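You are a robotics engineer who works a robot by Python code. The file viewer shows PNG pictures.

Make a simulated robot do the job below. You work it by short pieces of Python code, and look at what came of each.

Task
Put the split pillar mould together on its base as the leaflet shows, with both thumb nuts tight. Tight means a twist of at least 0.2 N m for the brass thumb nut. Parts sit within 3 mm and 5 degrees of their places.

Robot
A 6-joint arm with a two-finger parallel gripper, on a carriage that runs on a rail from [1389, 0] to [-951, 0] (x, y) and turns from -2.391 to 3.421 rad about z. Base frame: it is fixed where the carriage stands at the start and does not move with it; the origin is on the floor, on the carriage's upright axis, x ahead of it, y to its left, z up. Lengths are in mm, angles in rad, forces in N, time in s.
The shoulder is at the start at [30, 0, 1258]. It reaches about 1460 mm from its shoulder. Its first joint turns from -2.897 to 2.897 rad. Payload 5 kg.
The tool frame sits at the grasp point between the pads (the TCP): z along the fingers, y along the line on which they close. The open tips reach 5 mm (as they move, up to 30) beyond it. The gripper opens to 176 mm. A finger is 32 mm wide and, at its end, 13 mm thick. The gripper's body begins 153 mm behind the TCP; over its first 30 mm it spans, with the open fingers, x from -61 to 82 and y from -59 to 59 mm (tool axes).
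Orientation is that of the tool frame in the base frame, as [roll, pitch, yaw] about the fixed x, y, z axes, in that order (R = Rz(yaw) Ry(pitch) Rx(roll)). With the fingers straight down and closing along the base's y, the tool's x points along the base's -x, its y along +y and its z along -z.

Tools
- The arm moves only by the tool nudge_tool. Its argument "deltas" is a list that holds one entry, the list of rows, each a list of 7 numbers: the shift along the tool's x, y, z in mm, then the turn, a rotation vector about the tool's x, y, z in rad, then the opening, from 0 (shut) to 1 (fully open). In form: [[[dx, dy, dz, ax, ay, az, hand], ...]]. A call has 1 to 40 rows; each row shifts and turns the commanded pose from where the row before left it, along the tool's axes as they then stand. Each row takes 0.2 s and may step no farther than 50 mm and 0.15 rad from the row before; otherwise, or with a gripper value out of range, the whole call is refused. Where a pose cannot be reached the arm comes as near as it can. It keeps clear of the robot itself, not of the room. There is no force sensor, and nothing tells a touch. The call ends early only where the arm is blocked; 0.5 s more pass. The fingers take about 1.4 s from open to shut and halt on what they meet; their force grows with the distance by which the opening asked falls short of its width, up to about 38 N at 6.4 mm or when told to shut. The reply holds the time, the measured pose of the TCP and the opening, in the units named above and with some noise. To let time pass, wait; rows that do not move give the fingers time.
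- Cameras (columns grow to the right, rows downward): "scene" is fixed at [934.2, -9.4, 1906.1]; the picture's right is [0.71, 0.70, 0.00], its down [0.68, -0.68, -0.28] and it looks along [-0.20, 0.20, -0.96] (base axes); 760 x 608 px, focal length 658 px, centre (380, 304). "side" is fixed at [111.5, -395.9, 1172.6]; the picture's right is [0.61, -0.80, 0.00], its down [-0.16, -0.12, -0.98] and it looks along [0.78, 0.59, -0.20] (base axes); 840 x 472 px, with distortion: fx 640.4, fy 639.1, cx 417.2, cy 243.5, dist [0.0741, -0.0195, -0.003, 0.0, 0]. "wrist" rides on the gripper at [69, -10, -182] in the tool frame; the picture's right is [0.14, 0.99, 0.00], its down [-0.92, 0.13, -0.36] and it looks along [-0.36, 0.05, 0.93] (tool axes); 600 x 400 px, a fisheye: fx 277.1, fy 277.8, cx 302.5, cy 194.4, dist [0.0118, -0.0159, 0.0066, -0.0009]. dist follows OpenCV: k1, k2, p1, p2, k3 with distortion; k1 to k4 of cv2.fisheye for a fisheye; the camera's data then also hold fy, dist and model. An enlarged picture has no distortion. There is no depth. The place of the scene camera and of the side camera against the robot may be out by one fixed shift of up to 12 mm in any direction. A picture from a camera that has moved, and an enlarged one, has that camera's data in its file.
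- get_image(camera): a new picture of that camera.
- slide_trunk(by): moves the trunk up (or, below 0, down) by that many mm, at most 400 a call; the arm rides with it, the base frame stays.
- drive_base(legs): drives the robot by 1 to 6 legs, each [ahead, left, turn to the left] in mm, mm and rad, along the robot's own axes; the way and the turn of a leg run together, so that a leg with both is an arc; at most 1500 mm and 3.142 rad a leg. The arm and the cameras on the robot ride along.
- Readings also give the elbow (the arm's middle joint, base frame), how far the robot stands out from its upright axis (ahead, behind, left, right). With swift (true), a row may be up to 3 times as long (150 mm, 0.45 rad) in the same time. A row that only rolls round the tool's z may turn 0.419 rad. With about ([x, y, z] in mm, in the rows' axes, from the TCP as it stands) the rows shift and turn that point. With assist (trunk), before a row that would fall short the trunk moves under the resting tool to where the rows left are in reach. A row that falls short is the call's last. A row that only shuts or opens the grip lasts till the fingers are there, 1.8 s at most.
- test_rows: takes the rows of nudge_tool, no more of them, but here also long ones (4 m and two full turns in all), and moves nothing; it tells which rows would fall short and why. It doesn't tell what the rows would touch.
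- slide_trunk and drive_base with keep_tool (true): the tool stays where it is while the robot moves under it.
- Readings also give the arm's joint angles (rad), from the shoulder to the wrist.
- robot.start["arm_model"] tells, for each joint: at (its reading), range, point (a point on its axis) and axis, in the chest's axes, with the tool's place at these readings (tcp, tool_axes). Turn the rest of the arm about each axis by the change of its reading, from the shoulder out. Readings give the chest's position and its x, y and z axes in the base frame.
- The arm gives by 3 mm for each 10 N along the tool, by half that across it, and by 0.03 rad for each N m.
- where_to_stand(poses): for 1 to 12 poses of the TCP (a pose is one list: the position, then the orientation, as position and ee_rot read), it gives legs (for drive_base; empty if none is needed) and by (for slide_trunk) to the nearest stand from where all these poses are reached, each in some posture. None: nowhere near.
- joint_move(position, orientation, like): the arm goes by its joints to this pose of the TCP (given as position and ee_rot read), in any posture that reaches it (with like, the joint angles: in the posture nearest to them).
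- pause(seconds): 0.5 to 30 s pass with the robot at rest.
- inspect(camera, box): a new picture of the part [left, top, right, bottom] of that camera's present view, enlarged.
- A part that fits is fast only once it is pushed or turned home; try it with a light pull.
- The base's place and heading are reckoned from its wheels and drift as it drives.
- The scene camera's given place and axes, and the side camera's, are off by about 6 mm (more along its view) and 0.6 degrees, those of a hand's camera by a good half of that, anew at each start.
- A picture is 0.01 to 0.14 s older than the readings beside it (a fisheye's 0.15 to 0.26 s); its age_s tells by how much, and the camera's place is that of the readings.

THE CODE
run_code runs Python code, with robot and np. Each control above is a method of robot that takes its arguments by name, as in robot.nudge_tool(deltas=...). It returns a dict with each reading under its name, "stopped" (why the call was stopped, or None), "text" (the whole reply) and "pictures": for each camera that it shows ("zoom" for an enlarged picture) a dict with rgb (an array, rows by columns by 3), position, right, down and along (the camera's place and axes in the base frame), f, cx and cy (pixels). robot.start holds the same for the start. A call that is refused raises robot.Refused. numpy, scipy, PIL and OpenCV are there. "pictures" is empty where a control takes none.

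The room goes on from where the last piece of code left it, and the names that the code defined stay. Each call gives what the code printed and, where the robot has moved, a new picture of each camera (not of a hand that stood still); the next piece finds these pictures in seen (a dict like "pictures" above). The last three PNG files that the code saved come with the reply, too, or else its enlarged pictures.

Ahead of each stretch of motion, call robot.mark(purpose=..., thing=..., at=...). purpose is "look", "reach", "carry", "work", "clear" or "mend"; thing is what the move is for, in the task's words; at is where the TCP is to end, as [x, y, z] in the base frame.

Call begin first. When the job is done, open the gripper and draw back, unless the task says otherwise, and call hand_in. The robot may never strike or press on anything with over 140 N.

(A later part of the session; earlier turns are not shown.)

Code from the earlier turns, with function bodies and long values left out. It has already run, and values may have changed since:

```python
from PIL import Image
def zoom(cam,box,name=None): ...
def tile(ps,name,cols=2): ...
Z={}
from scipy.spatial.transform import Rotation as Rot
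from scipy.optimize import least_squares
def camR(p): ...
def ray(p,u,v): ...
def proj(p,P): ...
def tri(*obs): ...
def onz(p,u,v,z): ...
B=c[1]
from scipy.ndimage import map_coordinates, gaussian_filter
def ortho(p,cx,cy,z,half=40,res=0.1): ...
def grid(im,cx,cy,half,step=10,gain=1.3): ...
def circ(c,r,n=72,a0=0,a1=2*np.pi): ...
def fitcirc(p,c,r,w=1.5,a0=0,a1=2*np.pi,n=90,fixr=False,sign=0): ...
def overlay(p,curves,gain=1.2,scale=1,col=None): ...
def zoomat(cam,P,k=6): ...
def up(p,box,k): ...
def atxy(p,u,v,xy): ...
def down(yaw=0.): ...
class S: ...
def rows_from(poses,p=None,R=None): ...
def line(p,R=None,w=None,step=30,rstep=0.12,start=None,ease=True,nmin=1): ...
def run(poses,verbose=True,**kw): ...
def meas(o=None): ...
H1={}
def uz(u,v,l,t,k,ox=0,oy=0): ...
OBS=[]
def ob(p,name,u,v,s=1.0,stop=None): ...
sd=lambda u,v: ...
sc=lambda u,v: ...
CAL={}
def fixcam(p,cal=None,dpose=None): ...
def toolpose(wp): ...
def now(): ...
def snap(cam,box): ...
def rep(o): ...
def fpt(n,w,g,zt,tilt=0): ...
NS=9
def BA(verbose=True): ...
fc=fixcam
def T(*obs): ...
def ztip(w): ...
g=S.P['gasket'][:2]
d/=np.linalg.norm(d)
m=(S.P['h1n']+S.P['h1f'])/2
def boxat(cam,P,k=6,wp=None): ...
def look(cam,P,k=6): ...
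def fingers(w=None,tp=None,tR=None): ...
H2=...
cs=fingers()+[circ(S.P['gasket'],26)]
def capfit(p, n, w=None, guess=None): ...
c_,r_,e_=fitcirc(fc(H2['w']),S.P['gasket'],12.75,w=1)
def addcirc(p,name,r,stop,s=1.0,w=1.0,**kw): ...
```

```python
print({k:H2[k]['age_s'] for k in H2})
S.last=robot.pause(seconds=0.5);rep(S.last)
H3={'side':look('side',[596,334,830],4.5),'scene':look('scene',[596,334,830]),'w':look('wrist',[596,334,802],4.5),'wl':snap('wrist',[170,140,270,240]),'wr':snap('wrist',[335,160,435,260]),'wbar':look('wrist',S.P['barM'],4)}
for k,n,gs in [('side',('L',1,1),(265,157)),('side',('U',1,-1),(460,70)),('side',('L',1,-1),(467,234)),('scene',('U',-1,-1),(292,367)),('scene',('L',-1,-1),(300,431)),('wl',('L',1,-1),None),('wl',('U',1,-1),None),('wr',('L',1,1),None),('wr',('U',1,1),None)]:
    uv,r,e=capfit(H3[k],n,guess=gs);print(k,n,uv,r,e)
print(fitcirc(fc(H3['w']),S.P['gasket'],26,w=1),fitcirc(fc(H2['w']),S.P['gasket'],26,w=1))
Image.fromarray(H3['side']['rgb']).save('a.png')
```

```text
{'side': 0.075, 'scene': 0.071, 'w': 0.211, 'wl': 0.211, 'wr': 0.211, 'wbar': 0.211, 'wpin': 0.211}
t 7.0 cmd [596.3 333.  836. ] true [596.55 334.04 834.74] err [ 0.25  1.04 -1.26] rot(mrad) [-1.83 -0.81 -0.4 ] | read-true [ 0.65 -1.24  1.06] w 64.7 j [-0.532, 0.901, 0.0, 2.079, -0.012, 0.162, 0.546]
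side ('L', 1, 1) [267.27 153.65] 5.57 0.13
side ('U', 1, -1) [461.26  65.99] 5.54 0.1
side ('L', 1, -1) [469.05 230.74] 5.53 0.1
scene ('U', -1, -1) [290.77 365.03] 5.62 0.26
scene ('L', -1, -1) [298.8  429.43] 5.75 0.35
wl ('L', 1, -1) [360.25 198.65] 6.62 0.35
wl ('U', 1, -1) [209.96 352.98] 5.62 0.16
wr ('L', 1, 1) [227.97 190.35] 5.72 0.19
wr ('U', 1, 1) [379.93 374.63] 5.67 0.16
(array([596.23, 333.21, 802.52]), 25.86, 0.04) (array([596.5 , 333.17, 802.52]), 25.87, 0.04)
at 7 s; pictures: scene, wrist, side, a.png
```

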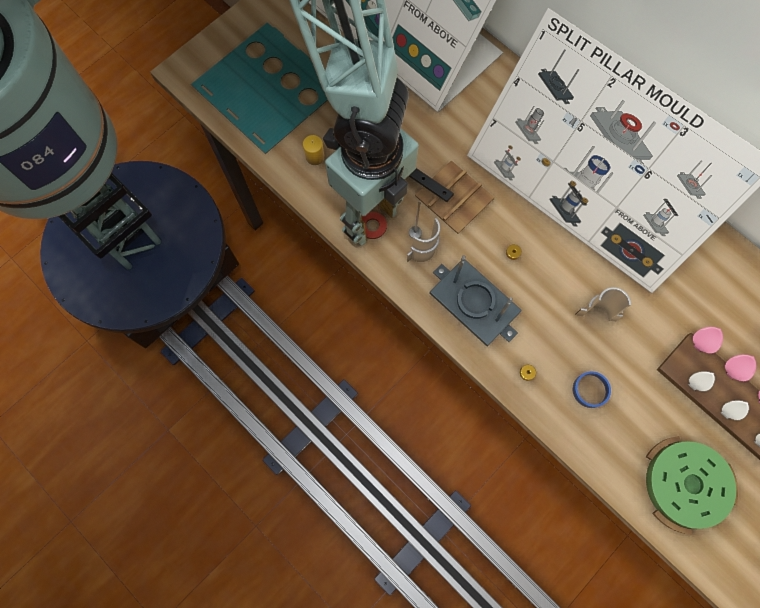

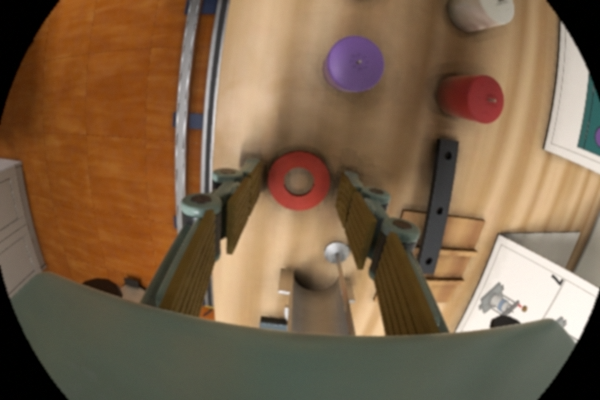

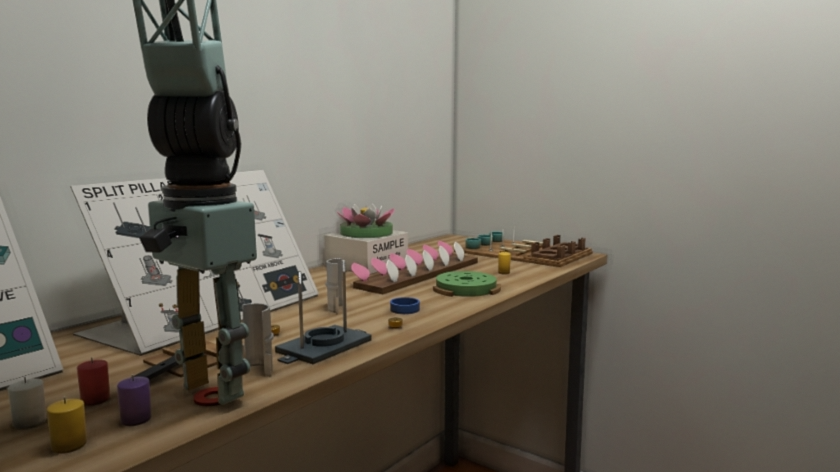

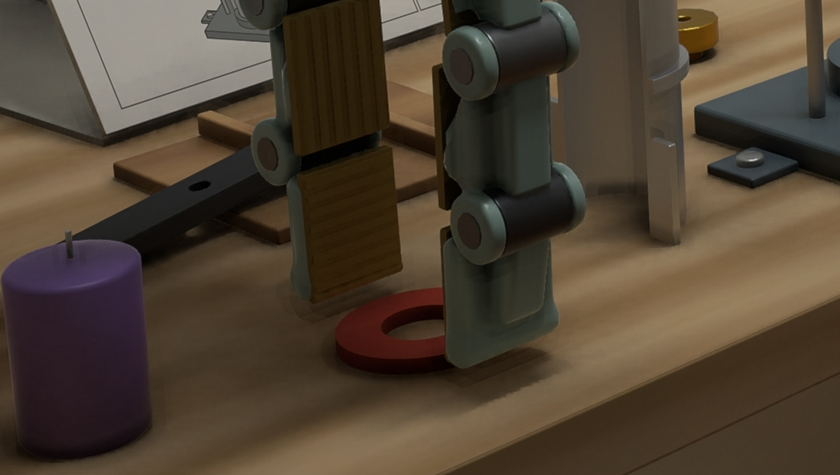

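```python
OBS[:]=[o for o in OBS if o[5]!='H2' and not (o[5]=='H1' and o[0]['cam']=='wrist' and not isinstance(o[1],str))]
OBS[:]=[o[:5]+('H1w',) if (o[5]=='H1' and o[0]['cam']=='wrist') else o for o in OBS]
for k,n,gs in [('side',('L',1,1),(265,157)),('side',('U',1,-1),(460,70)),('side',('L',1,-1),(467,234)),('scene',('U',-1,-1),(292,367)),('scene',('L',-1,-1),(300,431)),('wl',('L',1,-1),(364,199)),('wl',('U',1,-1),None),('wr',('L',1,1),None),('wr',('U',1,1),None)]:
    uv,r,e=capfit(H3[k],n,guess=gs);print(k,n,uv,r,e);ob(H3[k],n,uv[0],uv[1],1.0 if k in('side','scene') else 1.5,'H3')
addcirc(H3['w'],'gasket',26,'H3',0.7)
for n in ('barL','barM','barR'): addcirc(H3['wbar'],n,3.7,'H3')
import inspect as _i
LOOSE={'H1w'}
def BA(verbose=True):
    names=sorted({o[1] for o in OBS if isinstance(o[1],str)});stops=sorted({o[5] for o in OBS if o[5]})
    P0=[S.P[n] if n in S.P else tri(*[(fixcam(o[0]),o[2],o[3]) for o in OBS if o[1]==n])[0] for n in names]
    x0=np.concatenate([np.zeros(21),[16,17,18,44,94,0],np.tile([0,0,0,0,0,0,0,0,2.5],len(stops)),np.ravel(P0),[0]])
    def un(x):
        cal={'scene':np.r_[x[0:3]+x[18:21],x[3:6]*1e-3],'side':np.r_[x[6:9]+x[18:21],x[9:12]*1e-3],'wrist':np.r_[x[12:15],x[15:18]*1e-3]}
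        st={s:x[27+NS*i:27+NS*(i+1)] for i,s in enumerate(stops)}
        return cal,x[21:27],st,dict(zip(names,x[27+NS*len(stops):-1].reshape(-1,3)))
    def f(x):
        cal,g,st,P=un(x);r=[];cache={}
        for p,n,u,v,s,stop in OBS:
            dp=np.r_[st[stop][:3],st[stop][3:6]*1e-3] if stop else None
            key=(id(p),stop)
            if key not in cache: cache[key]=fixcam(p,cal,dp)
            q=cache[key]
            X=P[n] if isinstance(n,str) else p['tp']+dp[:3]+(Rot.from_rotvec(dp[3:])*p['tR']).apply(fpt(n,p['w']+st[stop][7],g,ztip(p['w'])+st[stop][6]+x[-1],st[stop][8]))
            r+=list((proj(q,X)[0]-(u,v))/s)
        r+=list(x[0:3]/5)+list(x[3:6]/8)+list(x[6:9]/5)+list(x[9:12]/8)+list(x[12:15]/3)+list(x[15:18]/5)+list(x[18:21]/6)
        for s in stops:
            k=4 if s in LOOSE else 1
            r+=list(st[s][:3]/0.2/k)+list(st[s][3:6]/0.4/k)+[st[s][7]/0.5,st[s][6]/(1 if s=='S' else .3),(st[s][8]-2.5)/1]
        r+=[x[-1]/0.5,g[5]/0.5]
        return np.array(r)
    s=least_squares(f,x0,loss='soft_l1',f_scale=1.5)
    cal,g,st,P=un(s.x);CAL.update(cal);S.g=g;S.st=st;S.P=P;S.dz=s.x[-1]
    r=s.fun[:2*len(OBS)].reshape(-1,2)
    cov=np.linalg.inv(s.jac.T@s.jac);sg=np.sqrt(np.diag(cov))[27+NS*len(stops):-1].reshape(-1,3)
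    if verbose:
        print('rms',r.std(),'dz',S.dz)
        for o,e in zip(OBS,r):
            if np.abs(e).max()>2: print('  big',o[1],o[0]['cam'],o[5],e)
        for k,v in cal.items(): print(k,v[:3],v[3:]*1e3)
        print('finger',g)
        for k,v in st.items(): print(k,v)
        for (k,v),e in zip(P.items(),sg): print(k,v,'+-',e)
BA()
print('tip z now',S.tp[2]+S.st['H3'][2]-(ztip(64.7)+S.dz+S.st['H3'][6]))
```

```text
side ('L', 1, 1) [267.27 153.65] 5.57 0.13
side ('U', 1, -1) [461.26  65.99] 5.54 0.1
side ('L', 1, -1) [469.05 230.74] 5.53 0.1
scene ('U', -1, -1) [290.77 365.03] 5.62 0.26
scene ('L', -1, -1) [298.8  429.43] 5.75 0.35
wl ('L', 1, -1) [364.89 201.24] 5.72 0.18
wl ('U', 1, -1) [209.96 352.98] 5.62 0.16
wr ('L', 1, 1) [227.97 190.35] 5.72 0.19
wr ('U', 1, 1) [379.93 374.63] 5.67 0.16
gasket wrist [-0.11 -0.19  0.  ] 25.86 0.04
barL wrist [-0.12 -0.69  0.  ] 3.72 0.13
barM wrist [-0.17 -0.71  0.  ] 3.52 0.1
barR wrist [-0.62 -0.78  0.  ] 3.8 0.14
rms 0.4318665488458869 dz 0.13480832693505698
  big nutB scene None [0.03 2.1 ]
scene [ 3.09  9.95 16.98] [ 2.23 -3.09 -1.42]
side [-6.53  4.17  2.84] [ 2.54 -3.92  0.45]
wrist [ 3.72  0.34 -5.62] [-3.88  7.63 -1.09]
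finger [15.75 17.1  17.23 44.5  94.55  0.56]
H1 [-0.   -0.01 -0.15 -0.03 -0.    0.02  0.4   0.34  2.18]
H1w [ 0.09 -0.58 -0.16  0.42 -0.42  0.02 -0.    0.    2.5 ]
H3 [-0.    0.02  0.14  0.02  0.01 -0.04 -0.24 -0.12  2.42]
S [ 0.    0.02  0.01  0.01  0.04  0.01 -0.44  0.03  2.78]
barL [551.58 458.51 807.4 ] +- [0.3  0.49 1.01]
barM [601.1  461.97 813.9 ] +- [0.29 0.39 0.85]
barR [650.67 465.27 820.65] +- [0.3  0.39 0.86]
gasket [596.24 333.11 802.15] +- [0.29 0.23 0.82]
h1f [692.64 387.54 897.62] +- [0.3  0.33 0.84]
h1n [689.7  338.16 897.63] +- [0.28 0.3  0.82]
h2f [1021.01  499.34  897.72] +- [0.53 0.71 1.28]
h2n [981.04 471.41 897.42] +- [0.49 0.64 1.2 ]
nutA [979.71 324.81 813.1 ] +- [0.49 0.58 1.17]
nutB [816.94 472.86 812.78] +- [0.41 0.49 0.98]
pint [661.58 378.09 931.1 ] +- [0.27 0.31 0.81]
postLt [779.29 356.12 937.97] +- [0.33 0.38 0.88]
postRt [879.22 355.99 938.  ] +- [0.39 0.46 0.99]
ring [1076.41  378.97  815.95] +- [0.57 0.71 1.35]
screwL [747.56 356.11 804.53] +- [0.37 0.46 0.96]
tip z now 805.2398300241922
at 7 s; pictures: none, as the robot has not moved
```

```python
def hold(n=1,w=None,start=None):
    p,R,h=start or (S.p,S.R,S.h);return [(np.array(p),R,h if w is None else w/176.)]*n
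def chain(*segs):
    out=[]
    for s in segs:
        st=out[-1] if out else None
        out+=s(st)
    return out
Ln=lambda p,R=None,w=None,**k:(lambda st:line(p,R,w,start=st,**k))
Hd=lambda n=1,w=None:(lambda st:hold(n,w,st))
def settle(t=0.5):
    S.last=robot.pause(seconds=t);rep(S.last)
robot.mark(purpose='reach',thing='red gasket',at=[596.2,333.1,829.3])
o=run(chain(Ln([596.0,332.1,830.5],w=59,nmin=3),Hd(1,49),Hd(2)))
robot.mark(purpose='carry',thing='red gasket',at=[829.3,356.2,852])
o=run(line([596.0,332.1,875],step=25),verbose=False);settle()
G1={'side':look('side',S.tp-[0,0,25],6),'w':look('wrist',S.tp-[0,0,28],4.5),'scene':look('scene',S.tp-[0,0,28])}
tile([G1['side'],G1['w'],G1['scene']],'a.png')
```

```text
t 8.7 cmd [596.  332.1 830.5] true [596.41 332.81 831.62] err [0.41 0.71 1.12] rot(mrad) [-1.28 -0.51 -2.34] | read-true [-1.01 -2.21 -0.72] w 51.3 j [-0.532, 0.909, 0.0, 2.08, -0.012, 0.154, 0.546]
t 10.2 cmd [596.  332.1 875. ] true [596.32 333.24 874.73] err [ 0.32  1.14 -0.27] rot(mrad) [-0.75 -0.54 -1.81] | read-true [-0.72 -1.14 -0.03] w 51.3 j [-0.532, 0.84, 0.0, 2.091, -0.009, 0.213, 0.543]
at 10 s; pictures: scene, wrist, side, a.png
```

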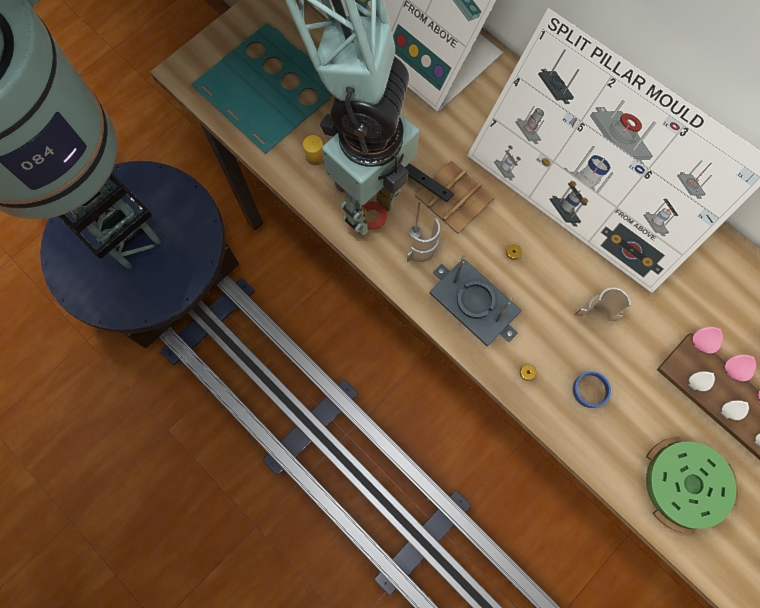

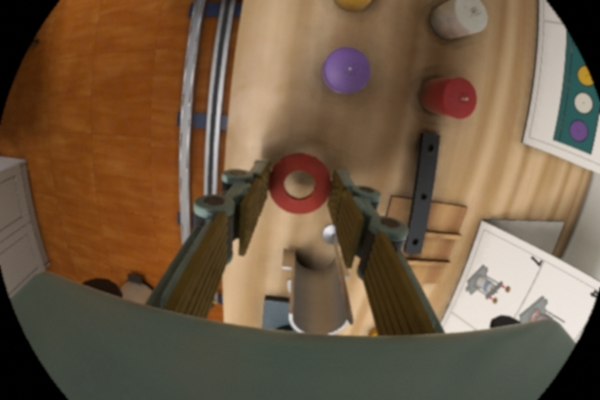

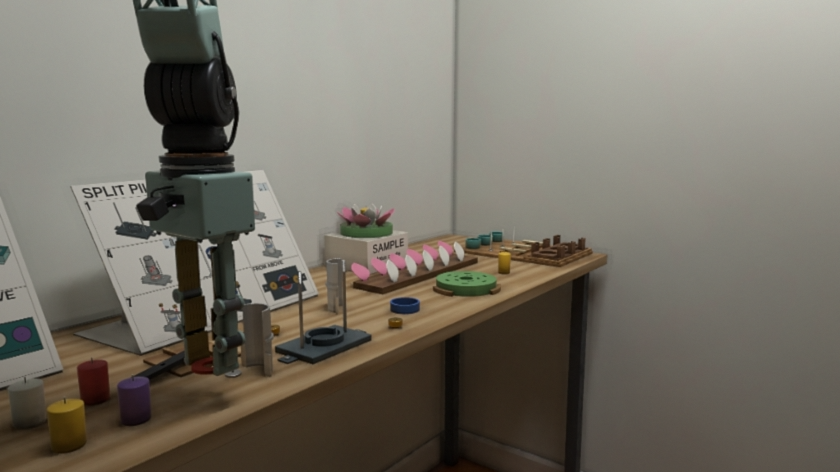

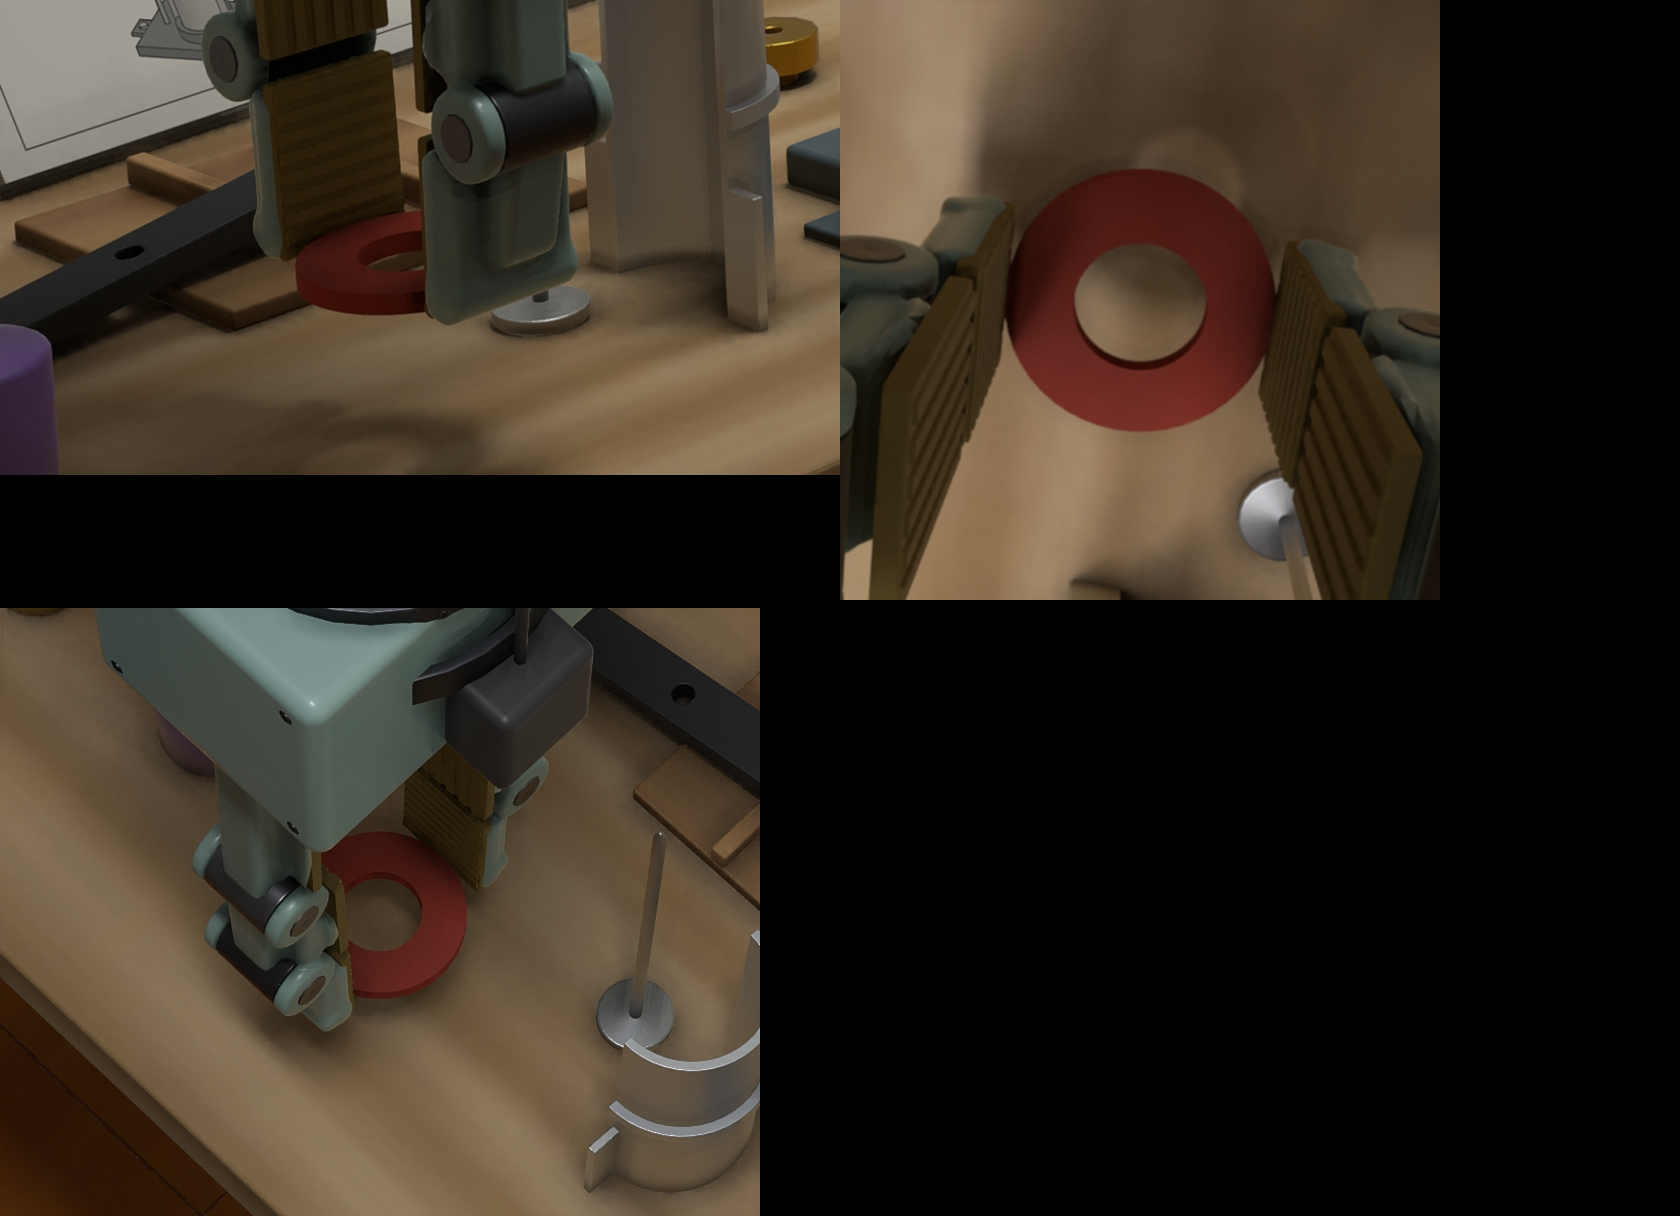

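```python
def edgefit(pics,model,x0,w=6,iters=4,prior=None,verbose=True,minmag=4):
    # model(x)-> list of (pic index, points Nx3 along a curve); fits x to the strongest nearby edges
    qs=[fc(p) if 'cam' in p else p for p in pics];gs=[[gaussian_filter(p['rgb'][...,k].astype(float),0.8) for k in range(3)] for p in pics]
    x=np.array(x0,float)
    for it in range(iters):
        tg=[]
        for i,P in model(x):
            uv=proj(qs[i],P);t=np.gradient(uv,axis=0);t/=np.linalg.norm(t,axis=1)[:,None];n=np.stack([-t[:,1],t[:,0]],1)
            ss=np.linspace(-w,w,int(8*w)+1);pp=uv[:,None,:]+ss[None,:,None]*n[:,None,:]
            pr=np.array([map_coordinates(g,[pp[...,1],pp[...,0]],order=1,mode='nearest') for g in gs[i]])
            m=np.linalg.norm(np.gradient(pr,ss,axis=2),axis=0);k=np.argmax(m*np.exp(-.5*(ss/(1.2*w))**2),1)
            h_,w_=gs[i][0].shape
            ok=(m[np.arange(len(k)),k]>minmag)&(k>0)&(k<len(ss)-1)&(uv[:,0]>2)&(uv[:,0]<w_-3)&(uv[:,1]>2)&(uv[:,1]<h_-3)
            tg.append((uv+ss[k][:,None]*n,n,ok))
        def f(z):
            r=[(((proj(qs[i],P)-t[0])*t[1]).sum(1))[t[2]] for (i,P),t in zip(model(z),tg)]
            if prior is not None: r.append((z-np.array(x0))/np.array(prior))
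            return np.concatenate(r)
        s=least_squares(f,x,loss='cauchy',f_scale=0.6,x_scale='jac');x=s.x;w=max(w*0.6,2)
    if verbose: print('  fit',x,'n',len(s.fun),'med',np.median(np.abs(s.fun)).round(2))
    return x
def arc(c,R,r,z,a0=0,a1=360,n=None):
    n=n or max(6,int(abs(a1-a0)/5));a=np.radians(np.linspace(a0,a1,n))
    return np.array(c)+R.apply(np.stack([r*np.cos(a),r*np.sin(a),np.full(n,z)],1))
def show(pics,model,x,name='a.png',cols=2,scale=1):
    cs=model(x);tile([overlay(fc(p),[P for j,P in cs if j==i],col=(0,255,0),scale=scale) for i,p in enumerate(pics)],name,cols)
def mg(x):
    R=Rot.from_rotvec([x[3],x[4],0]);c=x[:3]
    return [(0,arc(c,R,25.95,0,120,235)),(0,arc(c,R,25.95,-4,150,235)),(0,arc(c,R,12.72,0,70,200)),(1,arc(c,R,25.95,0,-75,75)),(1,arc(c,R,12.72,0)),(2,arc(c,R,25.95,0,-80,60)),(2,arc(c,R,12.72,0,-90,150))]
pics=[G1['side'],G1['w'],G1['scene']]
x=edgefit(pics,mg,[596.3,333.2,845.3,0,0],w=8)
print('in tool',S.tR.inv().apply(x[:3]-S.tp),'tilt deg',np.degrees(x[3:]))
show(pics,mg,x)
```

```text
fit [595.88 333.12 846.81   0.     0.01] n 182 med 0.4
in tool [ 0.45 -0.1  27.92] tilt deg [0.11 0.64]
at 10 s; pictures: a.png
```

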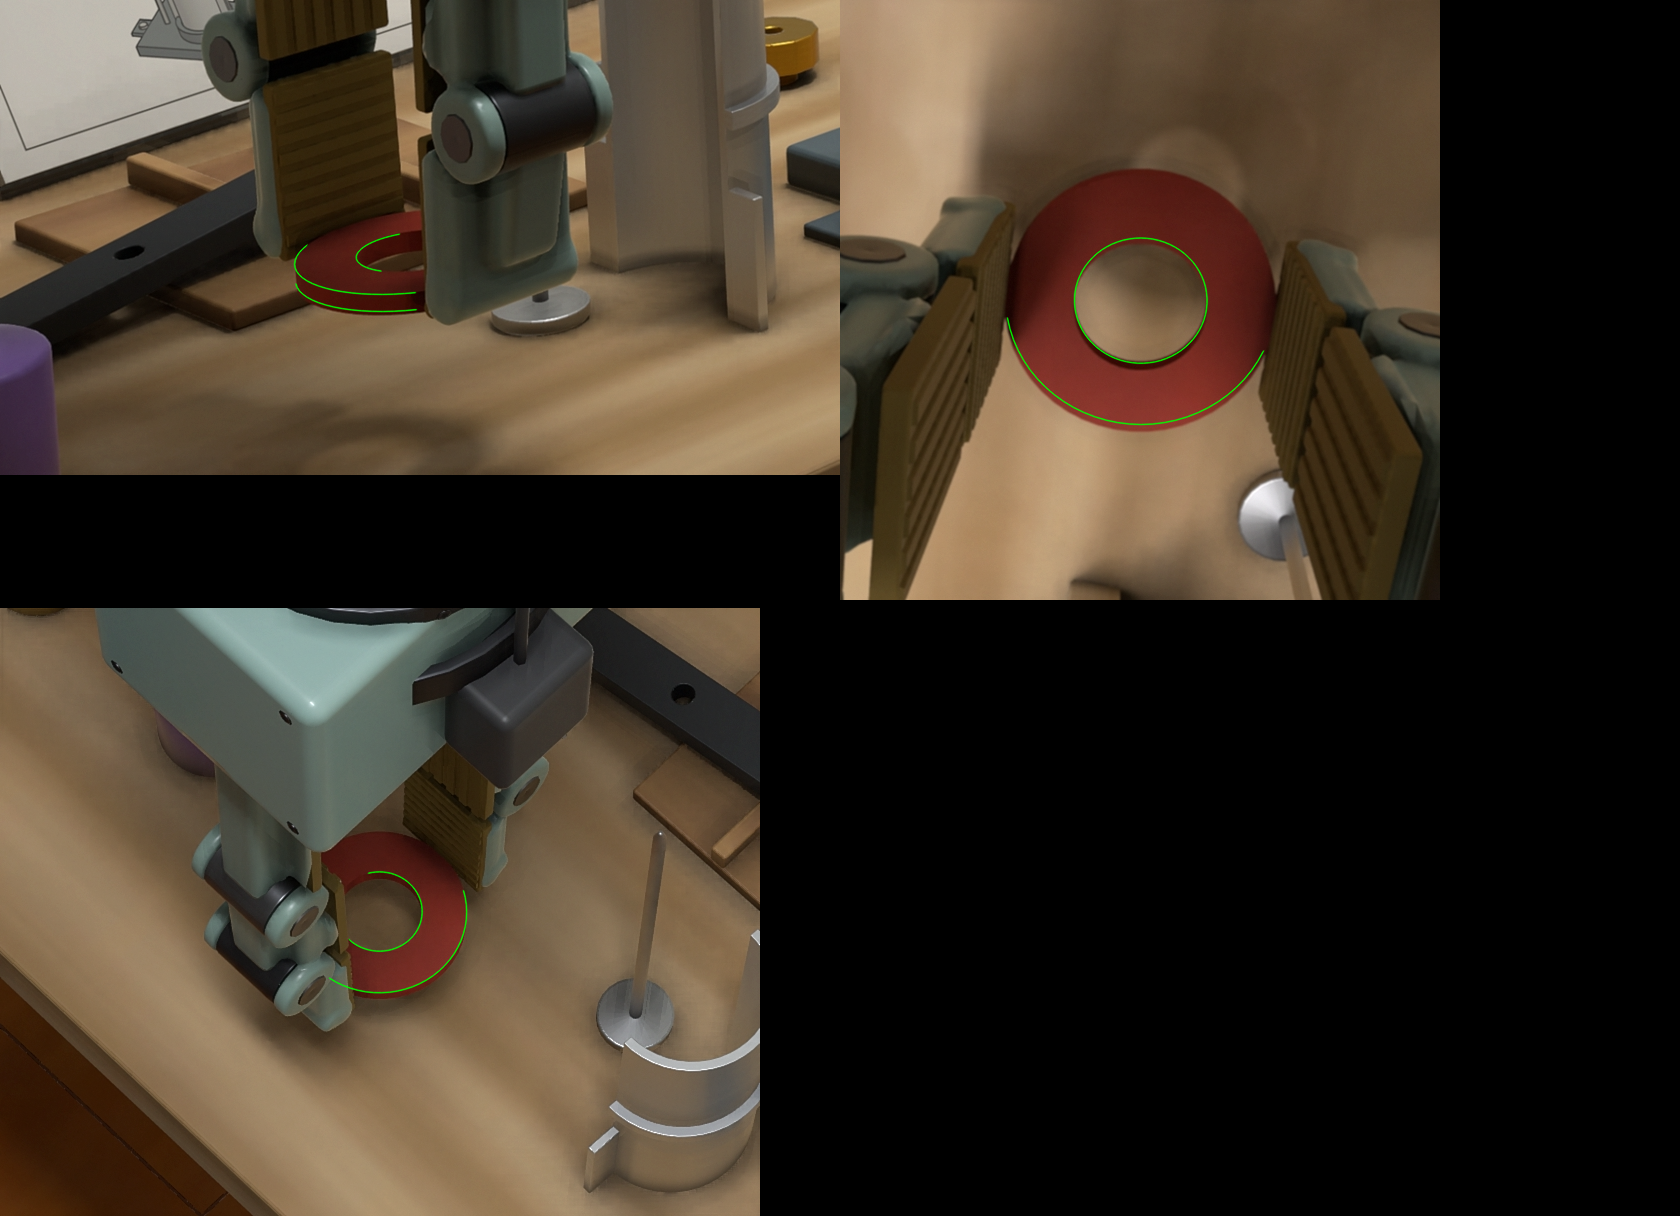

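```python
def capspose(items,verbose=True):
    obs=[]
    for p,n,*gs in items:
        uv,r,e=capfit(p,n,guess=gs[0] if gs else None)
        if abs(r-5.62)<0.3 and e<0.4: obs.append((p,n,uv))
        elif verbose: print('   skip',p['cam'],n,r,e)
    def f(x):
        r=[]
        for p,n,uv in obs:
            X=p['tp']+(x[:3] if p['cam']!='wrist' else 0)+p['tR'].apply(fpt(n,p['w']+x[3],S.g,ztip(p['w'])+S.dz,2.5))
            r+=list(proj(fc(p),X)[0]-uv)
        return np.r_[r,x[:3]/3,x[3]/1]
    s=least_squares(f,np.zeros(4))
    if verbose: print('  caps: true-camderived',s.x[:3],'dw',s.x[3].round(2),'=> pos',obs[0][0]['tp']+s.x[:3],'res',s.fun[:-4])
    return s.x
capspose([(G1['side'],('L',1,1)),(G1['side'],('L',1,-1)),(G1['scene'],('U',-1,-1)),(G1['scene'],('L',-1,-1)),(G1['scene'],('L',-1,1))])
capspose([(H3['side'],('L',1,1)),(H3['side'],('L',1,-1)),(H3['scene'],('U',-1,-1)),(H3['scene'],('L',-1,-1))])
def mg(x):
    R=Rot.from_rotvec([x[3],x[4],0]);c=x[:3]
    return [(0,arc(c,R,25.95,0,120,235)),(0,arc(c,R,25.95,-4,150,235)),(0,arc(c,R,12.72,0,70,200)),(1,arc(c,R,25.95,0,-80,60)),(1,arc(c,R,12.72,0,-90,150))]
x=edgefit([G1['side'],G1['scene']],mg,[596.3,333.2,846.3,0,0],w=5);print(np.degrees(x[3:]))
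def mgw(x):
    R=Rot.identity();c=x[:3]
    return [(0,arc(c,R,25.95,0,-75,75)),(0,arc(c,R,25.95,-4,110,250)),(0,arc(c,R,12.72,0,100,260)),(0,arc(c,R,12.72,-4,-70,70))]
x=edgefit([G1['w']],mgw,[596.6,333.2,846.3],w=5);print('wrist only: in tool',S.tR.inv().apply(x[:3]-S.tp))
```

```text
caps: true-camderived [-0.62  0.06 -0.75] dw -0.48 => pos [595.7  333.3  873.98] res [ 0.05 -0.29  0.12  0.32 -0.06 -0.13  0.08  0.08 -0.02 -0.18]
  caps: true-camderived [0.05 0.02 0.46] dw -0.17 => pos [596.6  334.06 835.2 ] res [-0.12  0.06  0.18 -0.01  0.26 -0.24 -0.26  0.18]
  fit [596.   333.16 846.76   0.02  -0.02] n 123 med 0.22
[ 1.13 -1.16]
  fit [596.57 333.12 848.23] n 118 med 0.23
wrist only: in tool [-0.24 -0.1  26.5 ]
at 10 s; pictures: none, as the robot has not moved
```

```python
def path(wps,R=None,w=None,step=40,rad=45,start=None,rs=(0,1),ws=(0,1),acc=14,rstep=0.13):
    # rounded polyline, speed ramped at both ends; R and the opening change over the fractions rs, ws of the way
    p0,Ra,h0=start if start else (S.p,S.R,S.h)
    P=[np.array(p0,float)]+[np.array(q,float) for q in wps];pts=[P[0]]
    for i in range(1,len(P)-1):
        a,b,c=P[i-1],P[i],P[i+1];la,lb=np.linalg.norm(b-a),np.linalg.norm(c-b)
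        r=min(rad,la*(0.5 if i>1 else 0.9),lb*(0.5 if i<len(P)-2 else 0.9));s0=b+(a-b)/la*r;s1=b+(c-b)/lb*r
        pts+=[(1-t)**2*s0+2*t*(1-t)*b+t*t*s1 for t in np.linspace(0,1,20)]
    pts=np.array(pts+[P[-1]]);s=np.r_[0,np.cumsum(np.linalg.norm(np.diff(pts,axis=0),axis=1))];L=s[-1]
    R=Ra if R is None else R;h=h0 if w is None else w/176.
    rv=R if isinstance(R,np.ndarray) else (Ra.inv()*R).as_rotvec()
    sm=lambda t,a:(lambda u:u*u*(3-2*u))(np.clip((t-a[0])/(a[1]-a[0]),0,1))
    n=2
    while True:
        k=np.arange(n)+.5;v=np.minimum(np.minimum(k,n-k)*acc,step)
        t=np.cumsum(v)/v.sum()
        if v.sum()>=L and np.max(np.diff(np.r_[0,sm(t,rs)]))*np.linalg.norm(rv)<=rstep: break
        n+=1
    return [(np.array([np.interp(u*L,s,pts[:,j]) for j in range(3)]),Ra*Rot.from_rotvec(rv*sm(u,rs)),h0+(h-h0)*sm(u,ws)) for u in t]
Pa=lambda wps,R=None,w=None,**k:(lambda st:path(wps,R,w,start=st,**k))
C=np.array([829.3,356.1])
robot.mark(purpose='carry',thing='red gasket',at=[829.3,356.1,853])
o=run(path([[596,332,1000],[829.3,355.4,1000],[829.3,355.4,860]],rad=50),verbose=False);settle()
G2={'side':look('side',[829,356,835],6),'w':look('wrist',S.tp-[0,0,30],4),'scene':look('scene',[829,356,830])}
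tile([G2['side'],G2['w'],G2['scene']],'a.png')
```

```text
t 14.1 cmd [829.3 355.4 860. ] true [828.93 355.57 860.58] err [-0.37  0.17  0.58] rot(mrad) [-3.59 -1.69 -2.51] | read-true [-1.33 -0.77 -0.08] w 51.3 j [-0.419, 1.019, 0.0, 1.536, -0.003, 0.586, 0.424]
at 14 s; pictures: scene, wrist, side, a.png
```

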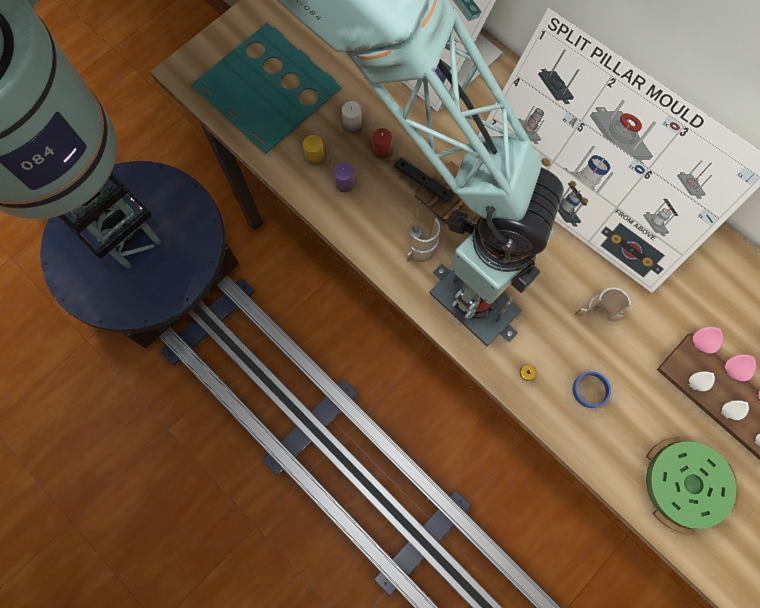

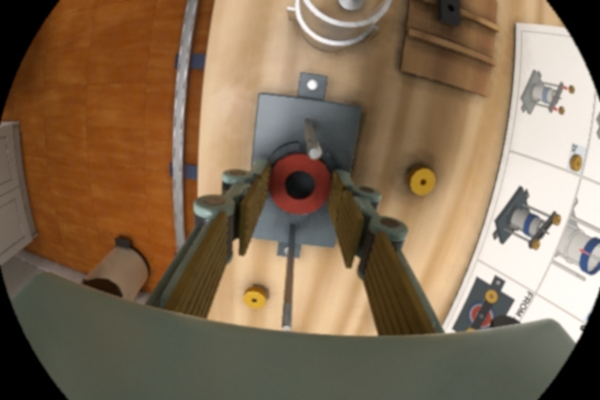

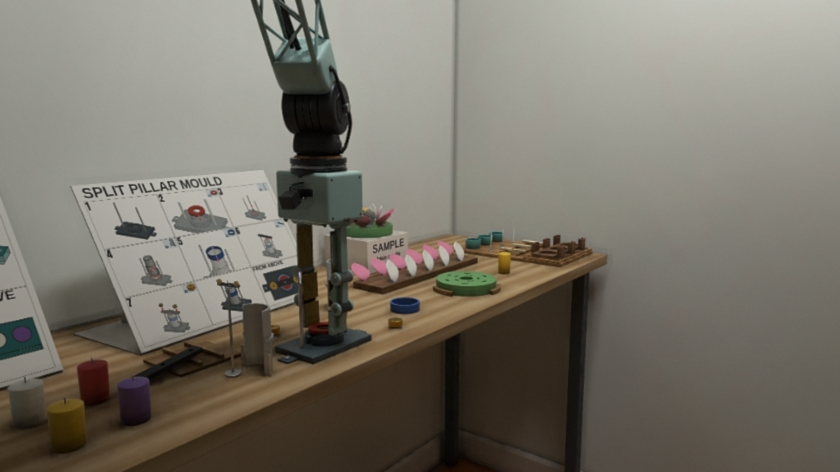

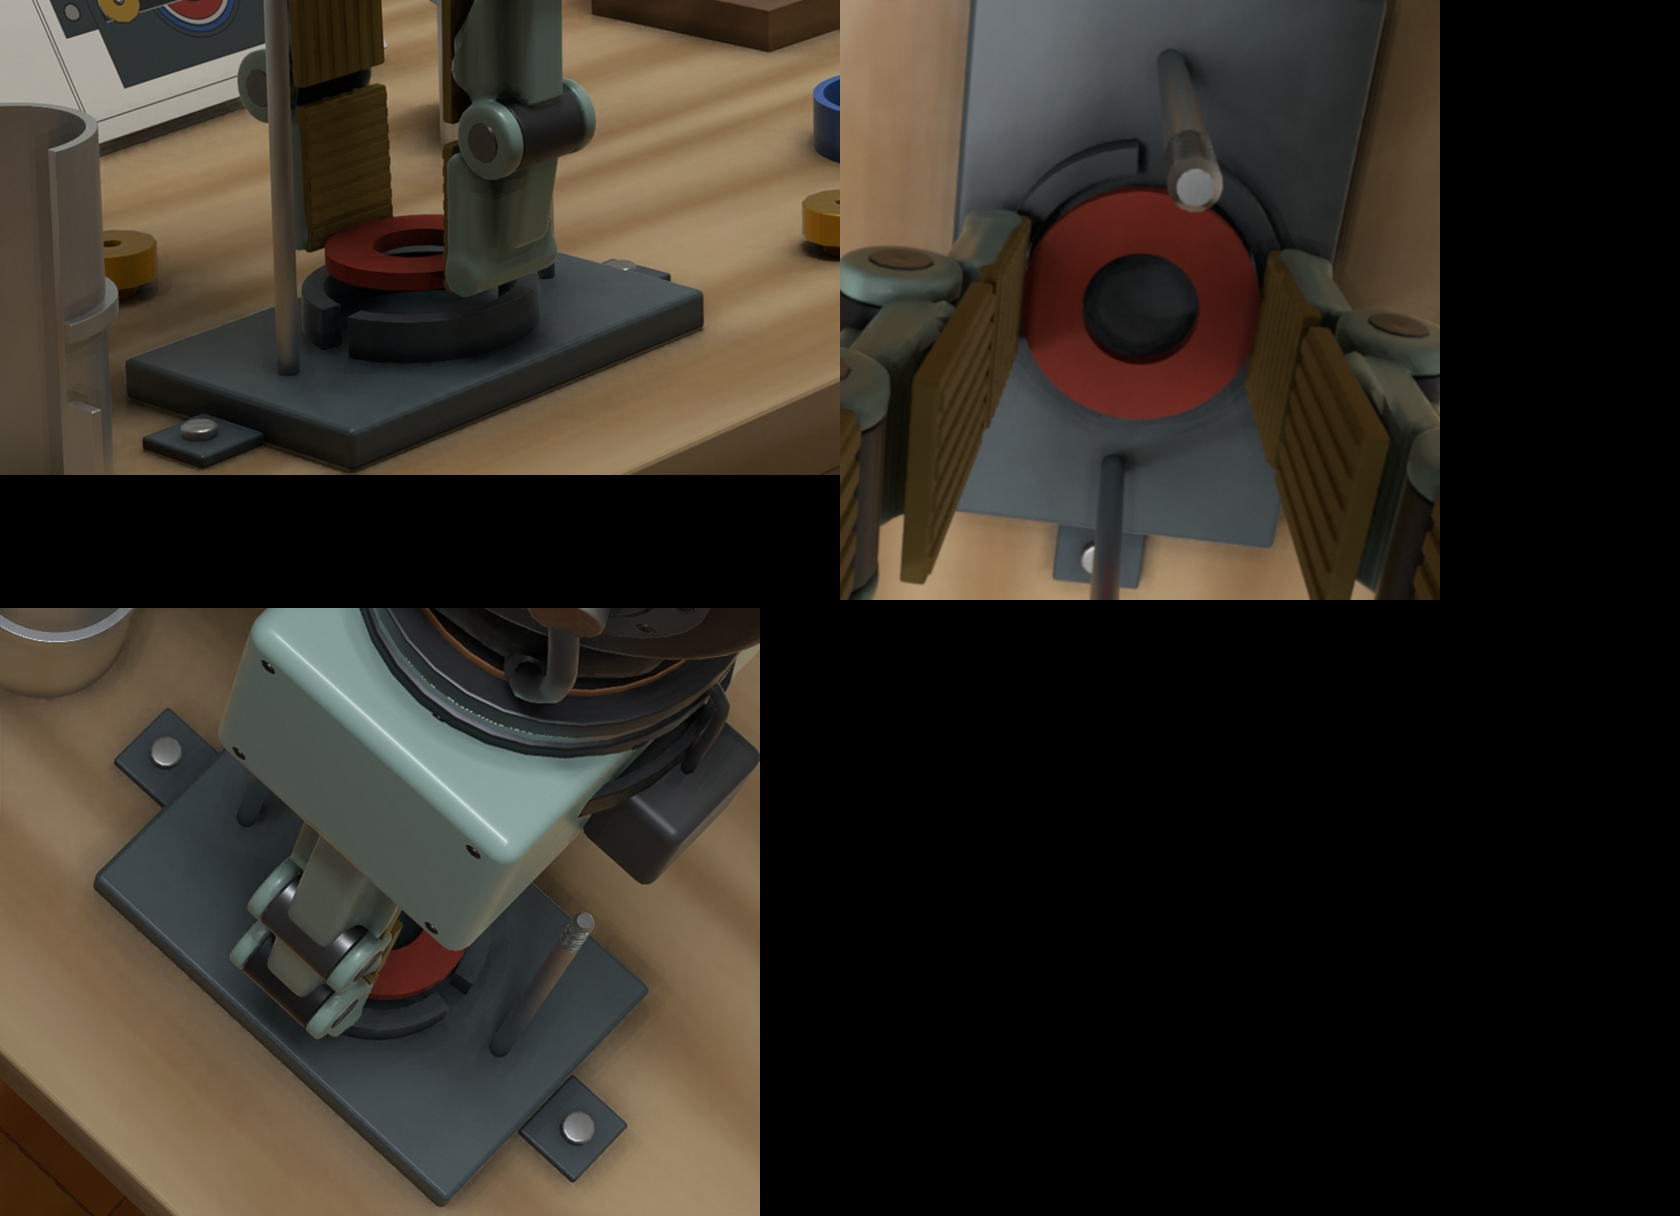

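```python
I=Rot.identity()
def msock(x):
    c=x[:3]
    return [(0,arc(c,I,x[3],0,12,168)),(0,arc(c,I,x[3],0,192,348)),(0,arc(c,I,x[4],0,12,168)),(0,arc(c,I,x[4],0,192,348)),(1,arc(c,I,x[3],0,15,110)),(1,arc(c,I,x[4],0,195,320)),(1,arc(c,I,x[4],0,30,125)),(1,arc(c,I,x[3],0,200,300))]
xs=edgefit([Z['b'],Z['db']],msock,[829.3,356.1,822,26.9,32.9],w=4,minmag=1.5)
def mg(x):
    R=Rot.from_rotvec([x[3],x[4],0]);c=x[:3]
    return [(0,arc(c,R,25.95,0,40,235)),(0,arc(c,R,25.95,-4,150,235)),(0,arc(c,R,12.72,0,20,220)),(1,arc(c,R,25.95,0,-50,10)),(1,arc(c,R,12.72,0,-40,0))]
x=edgefit([G2['side'],G2['scene']],mg,[829,355.5,833,0,0],w=5,prior=[5,5,5,.02,.02]);print(np.degrees(x[3:]))
show([G2['side'],G2['scene']],mg,x,'a.png')
capspose([(G2['side'],('L',1,-1)),(G2['scene'],('U',-1,-1)),(G2['scene'],('L',-1,-1))])
G2['pl']=look('wrist',S.P['postLt'],6);G2['pr']=look('wrist',S.P['postRt'],6);G2['nA']=look('wrist',S.P['nutA'],6);G2['nB']=look('wrist',S.P['nutB'],6);G2['sc']=look('wrist',S.P['screwL'],6);G2['h1']=look('wrist',[700,363,870],4)
pts=[S.P[n][None] for n in S.P]
tile([overlay(fc(G2[k]),pts,col=(0,255,0)) for k in ('pl','pr','nA','nB','sc','h1')],'b.png',3)
```

```text
fit [829.4  356.12 821.83  26.86  32.87] n 207 med 0.24
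  fit [829.54 356.66 833.13  -0.01  -0.  ] n 111 med 0.19
[-0.3 -0.2]
   skip scene ('U', -1, -1) 6.09 0.39
   skip scene ('L', -1, -1) 5.99 0.38
  caps: true-camderived [-0.57  0.5  -0.18] dw -0.03 => pos [828.36 356.07 860.4 ] res [ 0.02 -0.01]
at 14 s; pictures: a.png, b.png
```

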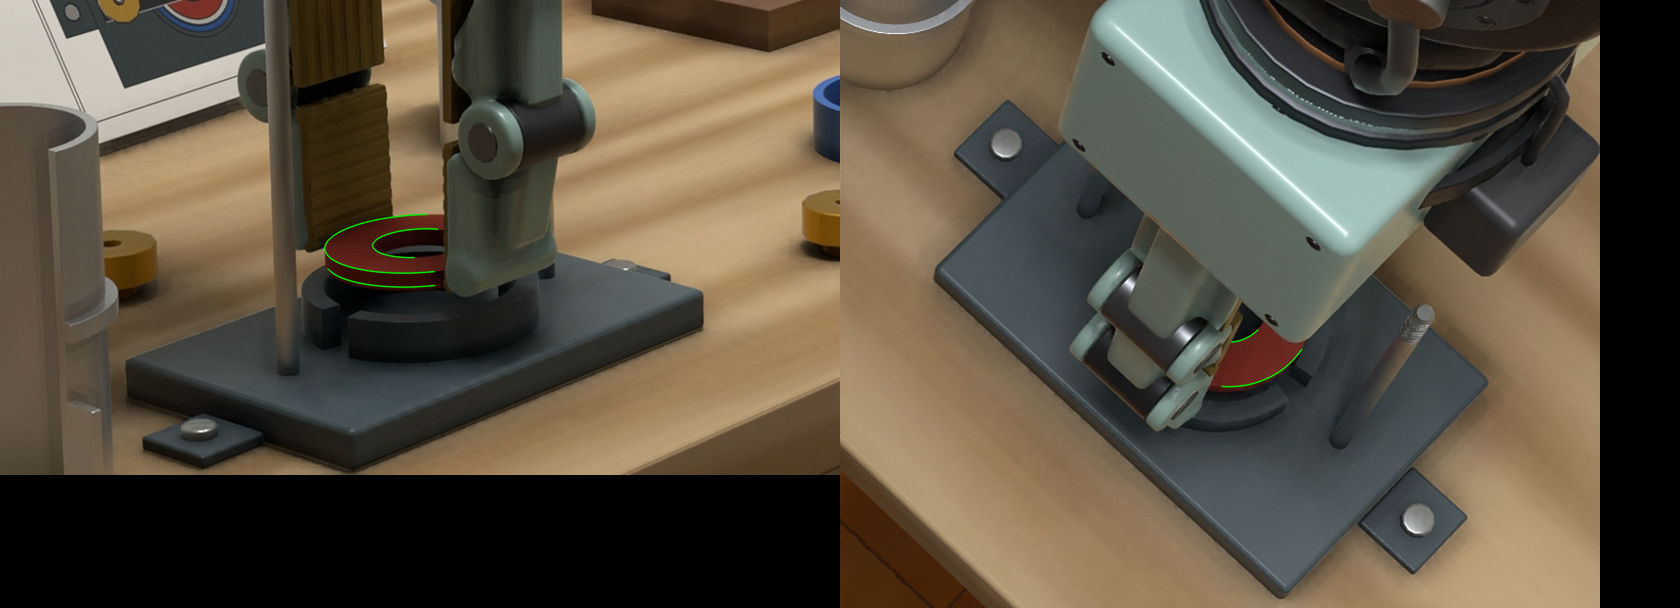

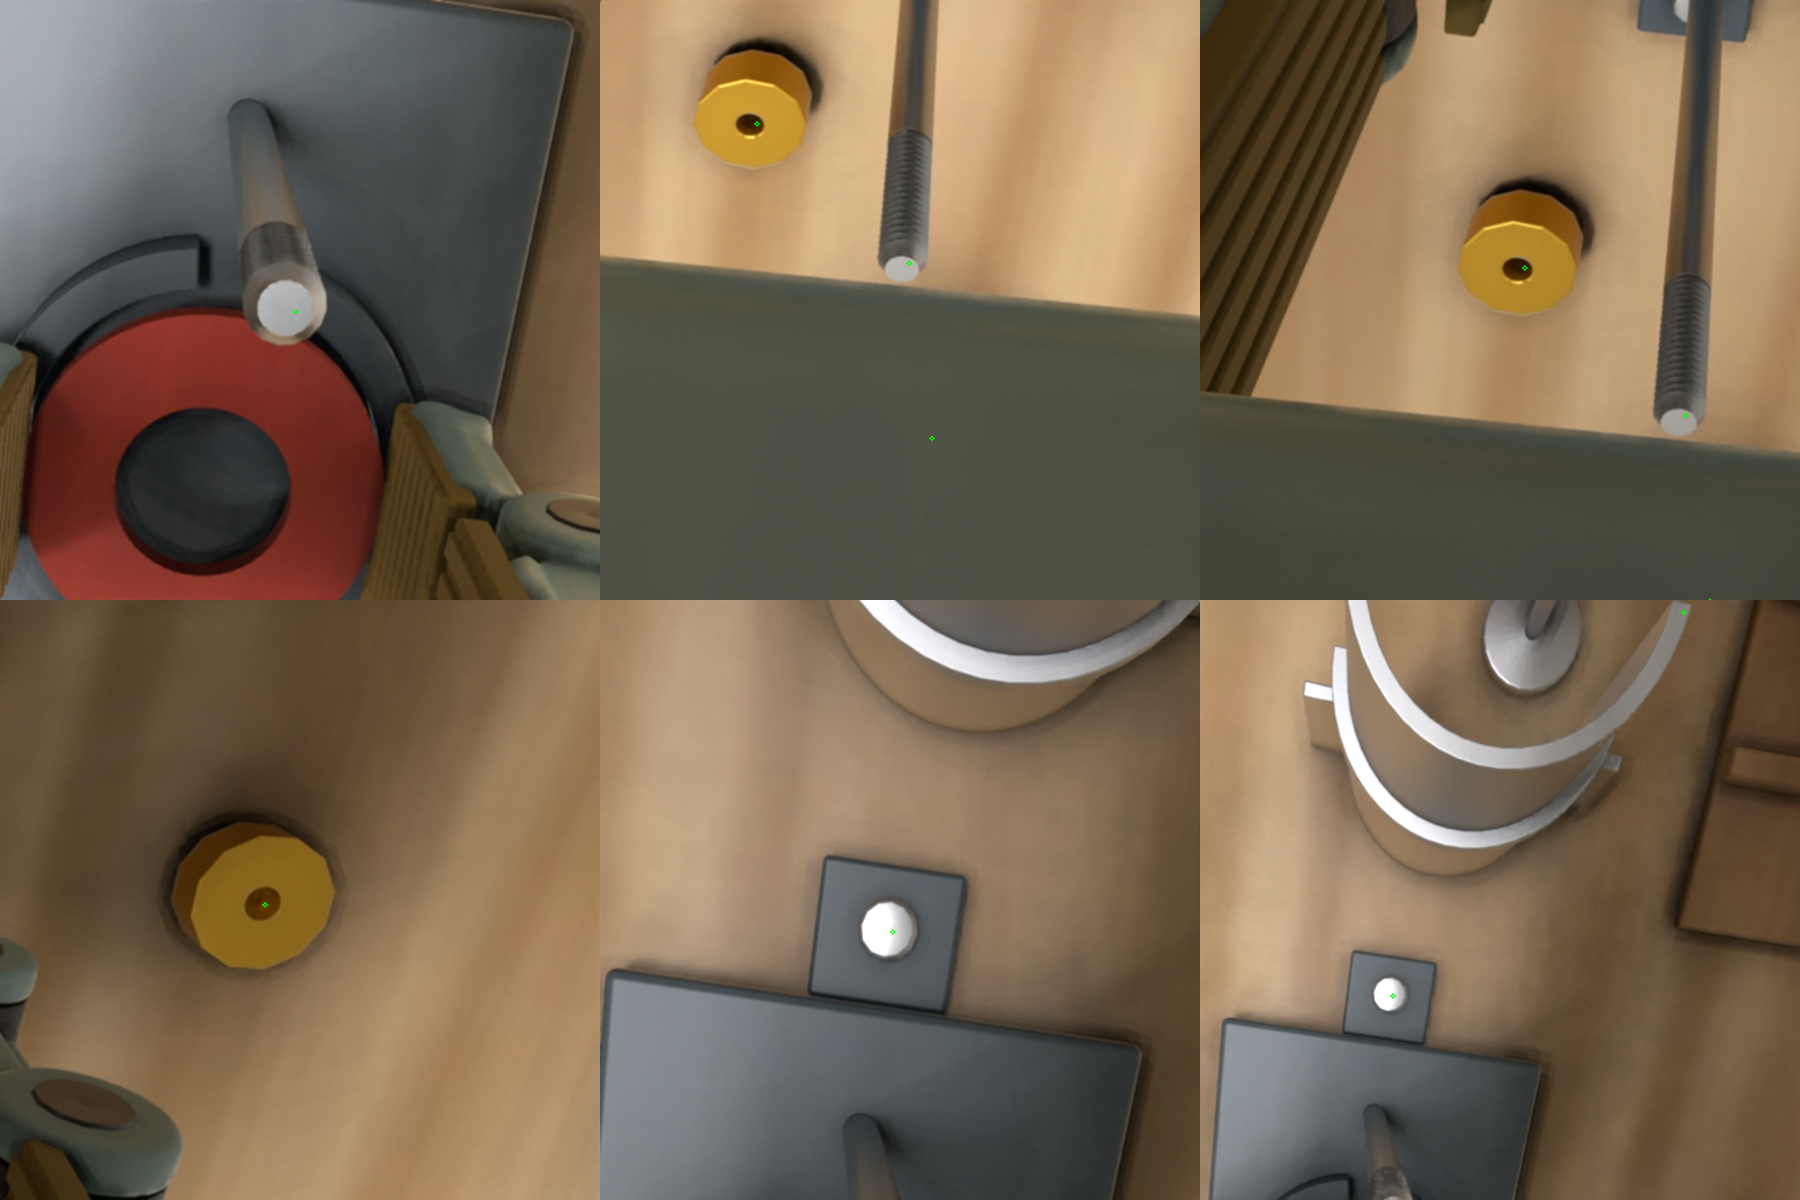

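```python
ob(G2['pl'],'postLt',285,308.5,1.5,'G2');ob(G2['pr'],'postRt',301.5,268.5,1.5,'G2');ob(G2['nA'],'nutA',318,270,1.5,'G2');ob(G2['nB'],'nutB',262.5,303.5,1,'G2');ob(G2['sc'],'screwL',288.5,329.5,2,'G2')
uv,r,e=capfit(G2['side'],('L',1,-1));ob(G2['side'],('L',1,-1),*uv,1,'G2')
for n in (('L',1,-1),('L',1,1)):
    uv,r,e=capfit(G2['w'],n);print(r,e);ob(G2['w'],n,*uv,1.2,'G2')
for p,n in [(G1['side'],('L',1,1)),(G1['side'],('L',1,-1)),(G1['scene'],('U',-1,-1)),(G1['scene'],('L',-1,-1)),(G1['scene'],('L',-1,1))]:
    uv,r,e=capfit(p,n);ob(p,n,*uv,1,'G1')
o=run(line(S.p+[-0.1,-0.5,-8.3],nmin=4),verbose=False);settle()
G3={'side':look('side',[829,356,835],6),'w':look('wrist',S.tp-[0,0,30],5),'scene':look('scene',[829,356,830])}
x=edgefit([G3['side'],G3['scene']],mg,[829.4,356.1,824.8,0,0],w=5,prior=[5,5,5,.02,.02]);print(np.degrees(x[3:]))
capspose([(G3['side'],('L',1,-1))])
tile([up(G3['side'],[260,180,600,400],3),G3['w']],'a.png')
```

```text
5.78 0.23
5.72 0.2
t 15.4 cmd [829.2 354.9 851.7] true [827.88 355.3  853.69] err [-1.32  0.4   1.99] rot(mrad) [-2.27  1.32 -2.74] | read-true [ 1.32 -0.1   0.51] w 51.3 j [-0.417, 1.028, 0.0, 1.534, 0.0, 0.583, 0.419]
  fit [829.32 356.55 826.13  -0.    -0.  ] n 112 med 0.22
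[-0.13 -0.06]
  caps: true-camderived [-0.13  0.12 -0.04] dw -0.01 => pos [827.75 355.41 853.65] res [ 0.01 -0.  ]
at 15 s; pictures: scene, wrist, side
```

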